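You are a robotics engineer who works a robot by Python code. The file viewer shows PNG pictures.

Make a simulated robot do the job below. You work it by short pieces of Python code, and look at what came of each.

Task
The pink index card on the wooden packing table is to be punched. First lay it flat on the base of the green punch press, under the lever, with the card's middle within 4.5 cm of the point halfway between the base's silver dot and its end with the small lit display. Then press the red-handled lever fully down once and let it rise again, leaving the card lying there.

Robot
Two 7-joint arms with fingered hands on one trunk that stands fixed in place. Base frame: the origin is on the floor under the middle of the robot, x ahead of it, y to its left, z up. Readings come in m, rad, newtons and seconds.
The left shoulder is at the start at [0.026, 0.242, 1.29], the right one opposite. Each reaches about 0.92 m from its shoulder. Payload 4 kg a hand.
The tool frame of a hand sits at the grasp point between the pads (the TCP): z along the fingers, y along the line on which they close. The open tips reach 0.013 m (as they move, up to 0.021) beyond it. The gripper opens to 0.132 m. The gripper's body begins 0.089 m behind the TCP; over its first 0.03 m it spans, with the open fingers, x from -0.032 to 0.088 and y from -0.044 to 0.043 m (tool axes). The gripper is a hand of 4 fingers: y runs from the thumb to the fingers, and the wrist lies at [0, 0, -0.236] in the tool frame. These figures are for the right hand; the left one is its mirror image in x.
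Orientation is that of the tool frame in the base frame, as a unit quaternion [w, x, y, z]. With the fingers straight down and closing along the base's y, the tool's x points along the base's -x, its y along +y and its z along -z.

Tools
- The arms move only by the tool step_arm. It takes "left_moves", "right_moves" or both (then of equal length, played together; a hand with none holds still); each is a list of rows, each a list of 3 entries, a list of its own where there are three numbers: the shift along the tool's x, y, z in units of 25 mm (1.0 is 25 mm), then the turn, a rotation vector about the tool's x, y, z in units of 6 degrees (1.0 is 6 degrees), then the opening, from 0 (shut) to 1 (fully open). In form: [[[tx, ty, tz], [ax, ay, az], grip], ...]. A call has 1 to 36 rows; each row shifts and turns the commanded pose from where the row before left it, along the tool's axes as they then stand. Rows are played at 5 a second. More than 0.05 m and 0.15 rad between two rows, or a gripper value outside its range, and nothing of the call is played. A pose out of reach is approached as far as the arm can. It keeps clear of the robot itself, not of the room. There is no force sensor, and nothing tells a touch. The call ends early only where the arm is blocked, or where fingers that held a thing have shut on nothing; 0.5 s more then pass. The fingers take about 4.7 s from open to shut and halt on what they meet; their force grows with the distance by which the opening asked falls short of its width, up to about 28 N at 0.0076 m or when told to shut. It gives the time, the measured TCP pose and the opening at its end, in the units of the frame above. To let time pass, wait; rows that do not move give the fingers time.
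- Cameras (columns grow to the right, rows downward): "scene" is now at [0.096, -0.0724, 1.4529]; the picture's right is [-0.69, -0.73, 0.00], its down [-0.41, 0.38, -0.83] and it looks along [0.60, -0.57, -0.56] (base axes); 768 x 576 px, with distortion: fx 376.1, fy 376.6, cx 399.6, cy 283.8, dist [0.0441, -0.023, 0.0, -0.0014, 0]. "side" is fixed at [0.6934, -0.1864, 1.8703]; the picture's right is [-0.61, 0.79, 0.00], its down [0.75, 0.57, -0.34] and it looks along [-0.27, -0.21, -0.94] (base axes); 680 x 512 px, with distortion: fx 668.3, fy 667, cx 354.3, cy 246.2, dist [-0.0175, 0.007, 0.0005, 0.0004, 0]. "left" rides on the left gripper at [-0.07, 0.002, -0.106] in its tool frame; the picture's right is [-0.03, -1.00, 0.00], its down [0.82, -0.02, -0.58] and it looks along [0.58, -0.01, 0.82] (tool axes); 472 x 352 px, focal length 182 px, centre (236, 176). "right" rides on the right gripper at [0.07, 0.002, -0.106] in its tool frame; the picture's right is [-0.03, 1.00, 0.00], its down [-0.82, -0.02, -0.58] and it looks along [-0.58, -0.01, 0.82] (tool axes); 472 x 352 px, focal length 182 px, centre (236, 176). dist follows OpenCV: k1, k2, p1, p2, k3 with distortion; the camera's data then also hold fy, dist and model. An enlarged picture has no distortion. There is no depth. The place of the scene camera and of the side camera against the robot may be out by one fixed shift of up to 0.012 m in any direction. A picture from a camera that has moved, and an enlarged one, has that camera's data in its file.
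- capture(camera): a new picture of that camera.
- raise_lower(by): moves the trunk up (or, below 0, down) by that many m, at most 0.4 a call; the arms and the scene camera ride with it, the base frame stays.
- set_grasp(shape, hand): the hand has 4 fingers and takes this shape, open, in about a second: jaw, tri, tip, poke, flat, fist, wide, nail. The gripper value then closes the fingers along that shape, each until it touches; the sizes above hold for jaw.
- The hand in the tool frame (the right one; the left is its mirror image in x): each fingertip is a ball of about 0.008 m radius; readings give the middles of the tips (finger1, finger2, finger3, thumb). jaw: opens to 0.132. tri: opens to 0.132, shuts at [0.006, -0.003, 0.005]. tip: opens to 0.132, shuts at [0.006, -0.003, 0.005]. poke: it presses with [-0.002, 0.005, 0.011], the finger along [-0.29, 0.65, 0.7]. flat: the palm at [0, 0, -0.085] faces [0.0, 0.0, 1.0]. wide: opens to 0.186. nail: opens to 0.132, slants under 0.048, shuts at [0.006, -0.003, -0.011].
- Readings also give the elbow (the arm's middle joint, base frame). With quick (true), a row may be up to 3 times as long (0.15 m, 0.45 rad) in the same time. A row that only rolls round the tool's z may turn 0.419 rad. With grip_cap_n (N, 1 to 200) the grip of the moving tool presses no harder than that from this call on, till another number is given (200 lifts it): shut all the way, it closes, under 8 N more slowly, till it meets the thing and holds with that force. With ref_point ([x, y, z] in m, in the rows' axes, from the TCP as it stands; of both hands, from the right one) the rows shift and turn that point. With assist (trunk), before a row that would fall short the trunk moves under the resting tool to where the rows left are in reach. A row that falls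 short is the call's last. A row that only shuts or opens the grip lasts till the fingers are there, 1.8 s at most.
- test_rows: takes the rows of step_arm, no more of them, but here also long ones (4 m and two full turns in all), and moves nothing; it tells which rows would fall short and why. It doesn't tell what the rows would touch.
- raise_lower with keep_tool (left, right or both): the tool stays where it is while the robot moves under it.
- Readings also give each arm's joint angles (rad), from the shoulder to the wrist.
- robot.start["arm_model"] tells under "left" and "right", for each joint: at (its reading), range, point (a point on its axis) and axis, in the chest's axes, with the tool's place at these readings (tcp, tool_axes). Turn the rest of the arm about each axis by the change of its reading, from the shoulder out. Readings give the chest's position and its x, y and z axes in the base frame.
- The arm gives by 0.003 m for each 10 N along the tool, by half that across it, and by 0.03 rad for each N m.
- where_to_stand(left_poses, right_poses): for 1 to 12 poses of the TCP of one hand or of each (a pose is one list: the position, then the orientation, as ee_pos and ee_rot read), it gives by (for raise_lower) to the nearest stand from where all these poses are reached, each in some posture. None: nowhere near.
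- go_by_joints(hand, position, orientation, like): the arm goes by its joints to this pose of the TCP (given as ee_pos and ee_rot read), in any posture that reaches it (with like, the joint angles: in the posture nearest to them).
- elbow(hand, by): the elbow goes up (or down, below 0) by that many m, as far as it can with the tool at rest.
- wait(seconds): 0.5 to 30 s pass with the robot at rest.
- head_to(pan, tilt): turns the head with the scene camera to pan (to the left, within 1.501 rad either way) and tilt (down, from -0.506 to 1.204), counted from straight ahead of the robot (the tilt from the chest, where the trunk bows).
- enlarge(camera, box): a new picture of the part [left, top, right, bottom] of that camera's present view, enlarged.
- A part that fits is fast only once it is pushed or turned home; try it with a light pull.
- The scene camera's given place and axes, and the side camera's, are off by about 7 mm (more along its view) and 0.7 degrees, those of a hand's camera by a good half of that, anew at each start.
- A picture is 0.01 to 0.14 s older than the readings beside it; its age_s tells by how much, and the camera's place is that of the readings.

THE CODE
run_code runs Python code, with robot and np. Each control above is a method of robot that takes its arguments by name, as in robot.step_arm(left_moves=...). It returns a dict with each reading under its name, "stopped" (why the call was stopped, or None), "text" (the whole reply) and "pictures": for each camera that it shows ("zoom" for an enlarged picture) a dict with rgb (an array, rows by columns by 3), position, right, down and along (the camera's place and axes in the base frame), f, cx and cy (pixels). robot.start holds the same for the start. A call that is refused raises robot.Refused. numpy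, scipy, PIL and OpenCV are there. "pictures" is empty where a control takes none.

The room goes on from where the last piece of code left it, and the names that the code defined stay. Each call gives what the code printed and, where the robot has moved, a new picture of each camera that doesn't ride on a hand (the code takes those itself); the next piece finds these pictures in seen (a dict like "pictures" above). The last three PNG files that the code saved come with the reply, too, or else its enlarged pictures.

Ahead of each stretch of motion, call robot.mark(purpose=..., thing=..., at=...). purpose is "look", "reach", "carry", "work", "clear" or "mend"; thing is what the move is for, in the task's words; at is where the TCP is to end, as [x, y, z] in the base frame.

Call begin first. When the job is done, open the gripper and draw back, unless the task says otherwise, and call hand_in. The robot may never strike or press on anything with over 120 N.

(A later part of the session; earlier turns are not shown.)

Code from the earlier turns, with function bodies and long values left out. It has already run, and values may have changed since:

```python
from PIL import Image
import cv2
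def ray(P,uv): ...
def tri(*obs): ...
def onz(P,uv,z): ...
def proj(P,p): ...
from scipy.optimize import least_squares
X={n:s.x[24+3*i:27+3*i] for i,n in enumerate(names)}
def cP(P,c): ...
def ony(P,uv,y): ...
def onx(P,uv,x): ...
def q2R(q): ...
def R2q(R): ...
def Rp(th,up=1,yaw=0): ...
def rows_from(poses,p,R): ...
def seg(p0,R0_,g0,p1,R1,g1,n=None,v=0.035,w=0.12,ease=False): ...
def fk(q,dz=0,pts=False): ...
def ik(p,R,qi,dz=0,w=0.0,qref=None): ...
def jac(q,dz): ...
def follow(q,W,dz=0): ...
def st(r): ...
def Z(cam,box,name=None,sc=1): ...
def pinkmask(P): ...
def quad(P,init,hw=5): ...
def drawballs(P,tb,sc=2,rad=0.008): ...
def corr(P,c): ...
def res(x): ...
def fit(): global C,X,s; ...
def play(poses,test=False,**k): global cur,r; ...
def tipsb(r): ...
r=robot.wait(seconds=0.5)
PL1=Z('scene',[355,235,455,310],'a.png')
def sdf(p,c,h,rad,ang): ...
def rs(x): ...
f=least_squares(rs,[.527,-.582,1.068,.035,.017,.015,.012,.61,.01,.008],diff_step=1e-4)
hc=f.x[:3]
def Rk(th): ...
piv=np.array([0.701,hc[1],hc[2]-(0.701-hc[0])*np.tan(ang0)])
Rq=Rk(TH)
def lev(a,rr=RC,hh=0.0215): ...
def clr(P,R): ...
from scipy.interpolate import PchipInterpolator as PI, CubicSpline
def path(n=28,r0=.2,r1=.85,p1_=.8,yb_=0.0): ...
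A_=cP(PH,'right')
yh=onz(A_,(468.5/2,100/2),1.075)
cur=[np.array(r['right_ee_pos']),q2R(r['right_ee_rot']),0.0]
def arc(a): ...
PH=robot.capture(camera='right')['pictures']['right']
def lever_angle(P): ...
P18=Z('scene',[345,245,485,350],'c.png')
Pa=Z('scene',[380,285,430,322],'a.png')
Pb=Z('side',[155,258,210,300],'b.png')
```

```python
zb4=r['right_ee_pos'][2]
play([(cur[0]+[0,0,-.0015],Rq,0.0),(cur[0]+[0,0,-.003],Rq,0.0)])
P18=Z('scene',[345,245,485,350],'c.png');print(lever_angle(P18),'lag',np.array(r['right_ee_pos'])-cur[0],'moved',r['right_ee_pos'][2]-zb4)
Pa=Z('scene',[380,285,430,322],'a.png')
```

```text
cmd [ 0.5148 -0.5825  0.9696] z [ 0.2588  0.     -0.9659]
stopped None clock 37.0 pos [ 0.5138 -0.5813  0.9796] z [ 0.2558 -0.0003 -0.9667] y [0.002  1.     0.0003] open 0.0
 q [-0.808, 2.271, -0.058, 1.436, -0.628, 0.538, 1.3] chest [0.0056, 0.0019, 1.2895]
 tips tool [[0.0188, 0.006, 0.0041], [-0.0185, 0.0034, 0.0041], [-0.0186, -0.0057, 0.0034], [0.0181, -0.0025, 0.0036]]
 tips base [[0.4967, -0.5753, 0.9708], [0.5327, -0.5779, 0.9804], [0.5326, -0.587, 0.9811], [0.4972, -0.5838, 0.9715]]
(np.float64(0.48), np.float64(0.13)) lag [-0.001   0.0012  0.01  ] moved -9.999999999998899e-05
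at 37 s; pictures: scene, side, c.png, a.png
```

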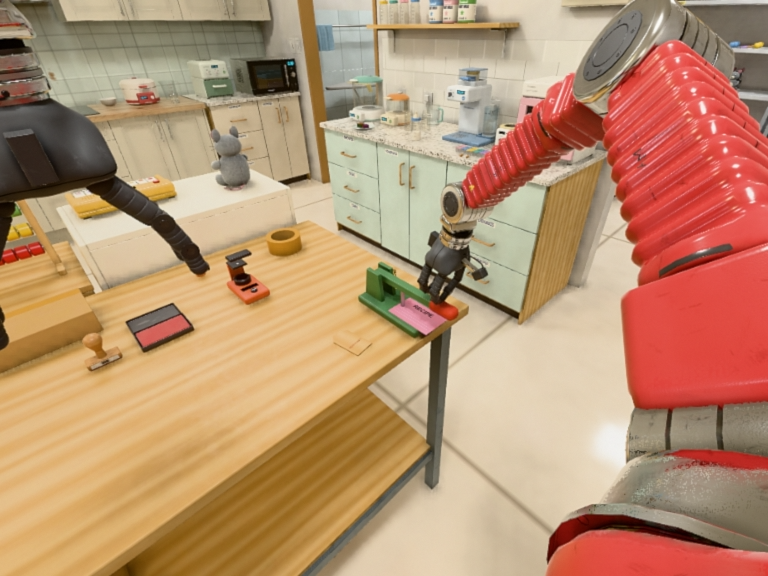

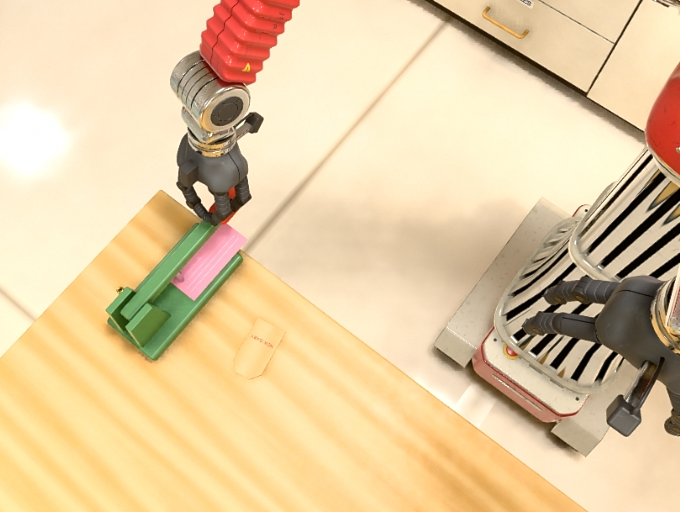

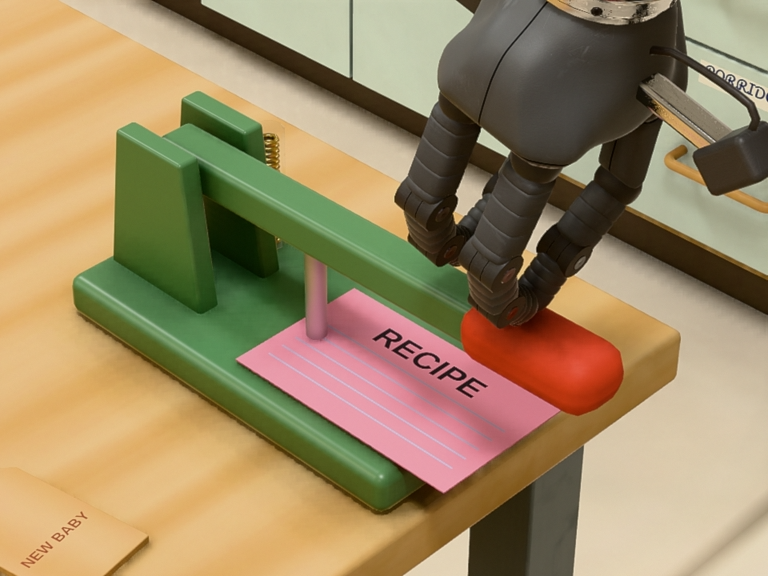

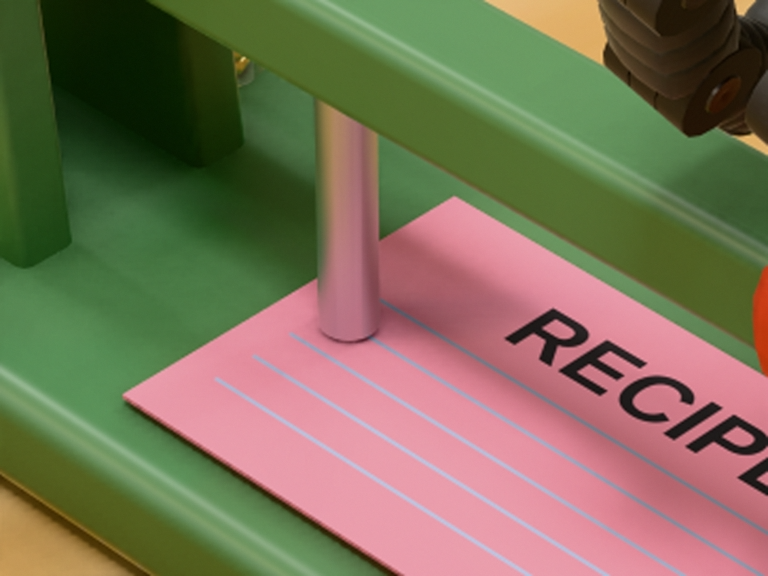

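```python
up_=[(arc(a)+[0,-.0007,0],Rq,0.0) for a in(-0.5,1.5,4,7,10.5,14,17.5,21,24.5,28,31,33.5,35.5,37.5,40)]
e0=up_[-1][0];pf=np.array([0.49,-0.55,1.21])
sp=PI([0,.35,.7,1],np.array([e0,[0.565,-0.58,1.165],[0.525,-0.565,1.198],pf]))
out=[(sp((lambda u:.5*u+.5*(3*u*u-2*u**3))(i/12)),Rq,min(1.0,i/10)) for i in range(1,13)]
t_=robot.test_rows(right_moves=rows_from(up_+out,cur[0],cur[1]))['text'];print(t_)
assert 'every row is in reach' in t_
robot.mark(purpose='work',thing='red-handled lever',at=list(map(float,e0)))
play(up_)
P18=Z('scene',[340,215,520,350]);la=lever_angle(P18);print(la)
if r['stopped'] is None and la[0]>33:
    robot.mark(purpose='clear',thing='red-handled lever',at=list(map(float,pf)))
    play(out+[(pf,Rq,1.0)])
P18=Z('scene',[330,225,500,360],'c.png');print(lever_angle(P18))
P16=Z('side',[80,150,320,390],'b.png',1)
PH=robot.capture(camera='right')['pictures']['right'];Image.fromarray(PH['rgb']).resize((944,704),Image.LANCZOS).save('a.png')
```

```text
every row is in reach
right fingertips at the last pose, as now bent (base frame): [[0.473, -0.544, 1.202], [0.508, -0.547, 1.211], [0.508, -0.556, 1.211], [0.473, -0.553, 1.202]]
cmd [ 0.5719 -0.5825  1.1063] z [ 0.2588  0.     -0.9659]
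stopped None clock 40.5 pos [ 0.5713 -0.5828  1.1072] z [ 0.2579  0.0015 -0.9662] y [0.0037 1.     0.0025] open 0.0
 q [-0.71, 2.374, 0.01, 1.223, -0.536, 0.86, 1.267] chest [0.0067, -0.0017, 1.2903]
 tips tool [[0.0188, 0.006, 0.0041], [-0.0181, 0.0042, 0.0038], [-0.0186, -0.0057, 0.0034], [0.018, -0.0036, 0.0038]]
 tips base [[0.5542, -0.5767, 1.0984], [0.5898, -0.5787, 1.1082], [0.5901, -0.5886, 1.1087], [0.5549, -0.5863, 1.0989]]
(np.float64(35.12), np.float64(0.26))
cmd [ 0.49 -0.55  1.21] z [ 0.2588  0.     -0.9659]
stopped None clock 43.6 pos [ 0.4902 -0.5495  1.2107] z [ 0.2598  0.0015 -0.9657] y [0.0037 1.     0.0025] open 0.0989
 q [-0.213, 2.33, -0.101, 1.559, -0.764, 1.007, 1.48] chest [0.0062, 0.0003, 1.2886]
 tips tool [[0.0173, 0.0609, 0.0062], [-0.0174, 0.0599, 0.0065], [-0.0179, -0.06, 0.0057], [0.0185, -0.0611, 0.0058]]
 tips base [[0.4753, -0.4885, 1.2004], [0.5089, -0.4897, 1.2091], [0.5087, -0.6096, 1.2097], [0.4736, -0.6105, 1.2001]]
(np.float64(35.16), np.float64(0.25))
at 44 s; pictures: scene, side, c.png, b.png, a.png
```

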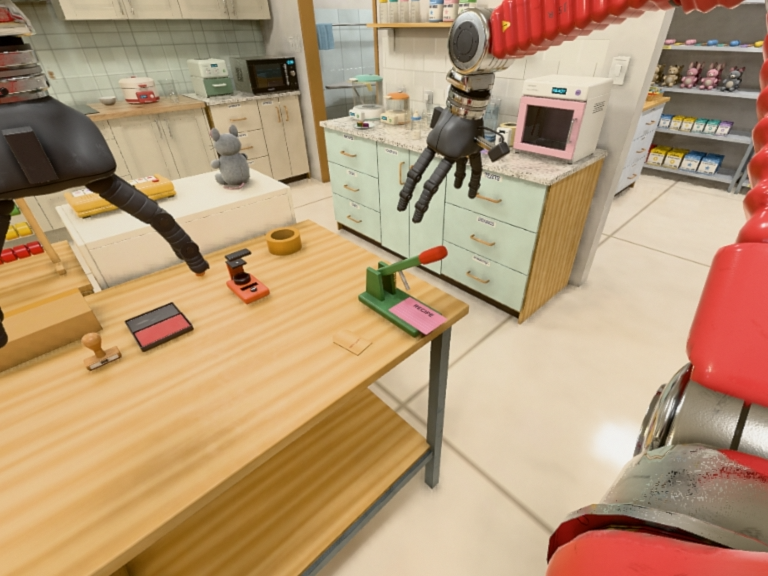

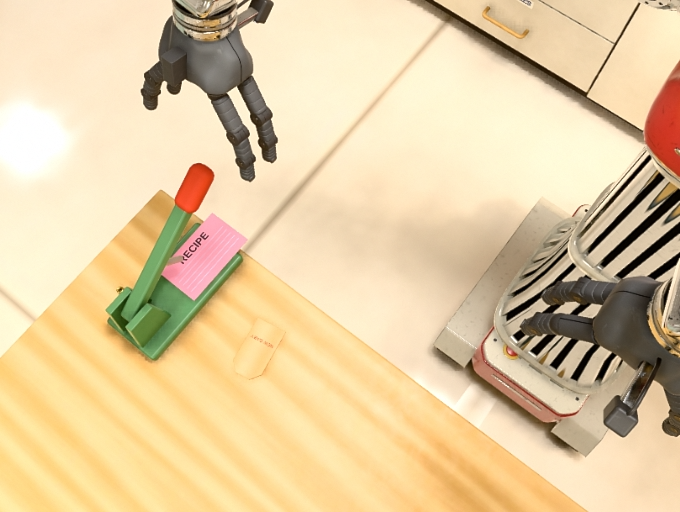

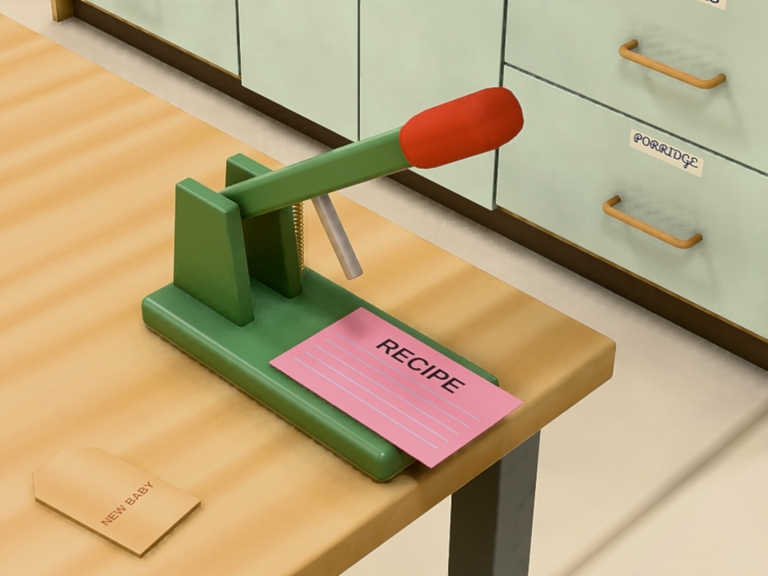

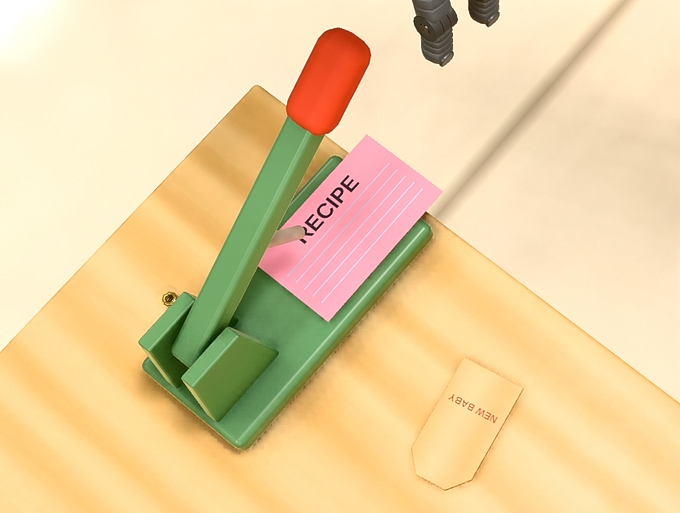

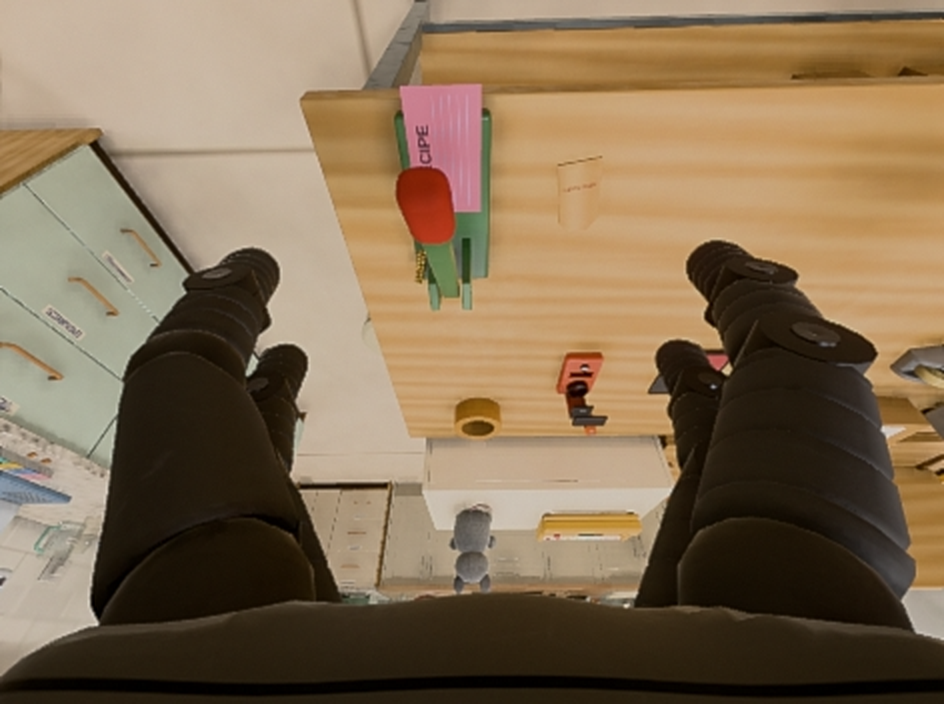

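```python
B_,C_=cP(P16,'side'),cP(P18,'scene')
k=[tri((B_,a),(C_,b))[0] for a,b in(((367,134),(523,402)),((442,191),(432,468)),((328,321),(269,363)))]
mid=(k[0]+k[2])/2;tgt=(X['dot'][:2]+np.array([0.5306,-0.5833]))/2
print(np.array(k),mid,tgt,np.linalg.norm(mid[:2]-tgt))
```

```text
[[ 0.5046 -0.6187  0.887 ]
 [ 0.5048 -0.5443  0.8851]
 [ 0.6316 -0.5438  0.8857]] [ 0.5681 -0.5813  0.8864] [ 0.5752 -0.5828] 0.007249009012782302
at 44 s; pictures: none, as the robot has not moved
```

Request:
hand_in()

```text
Handed in.
```

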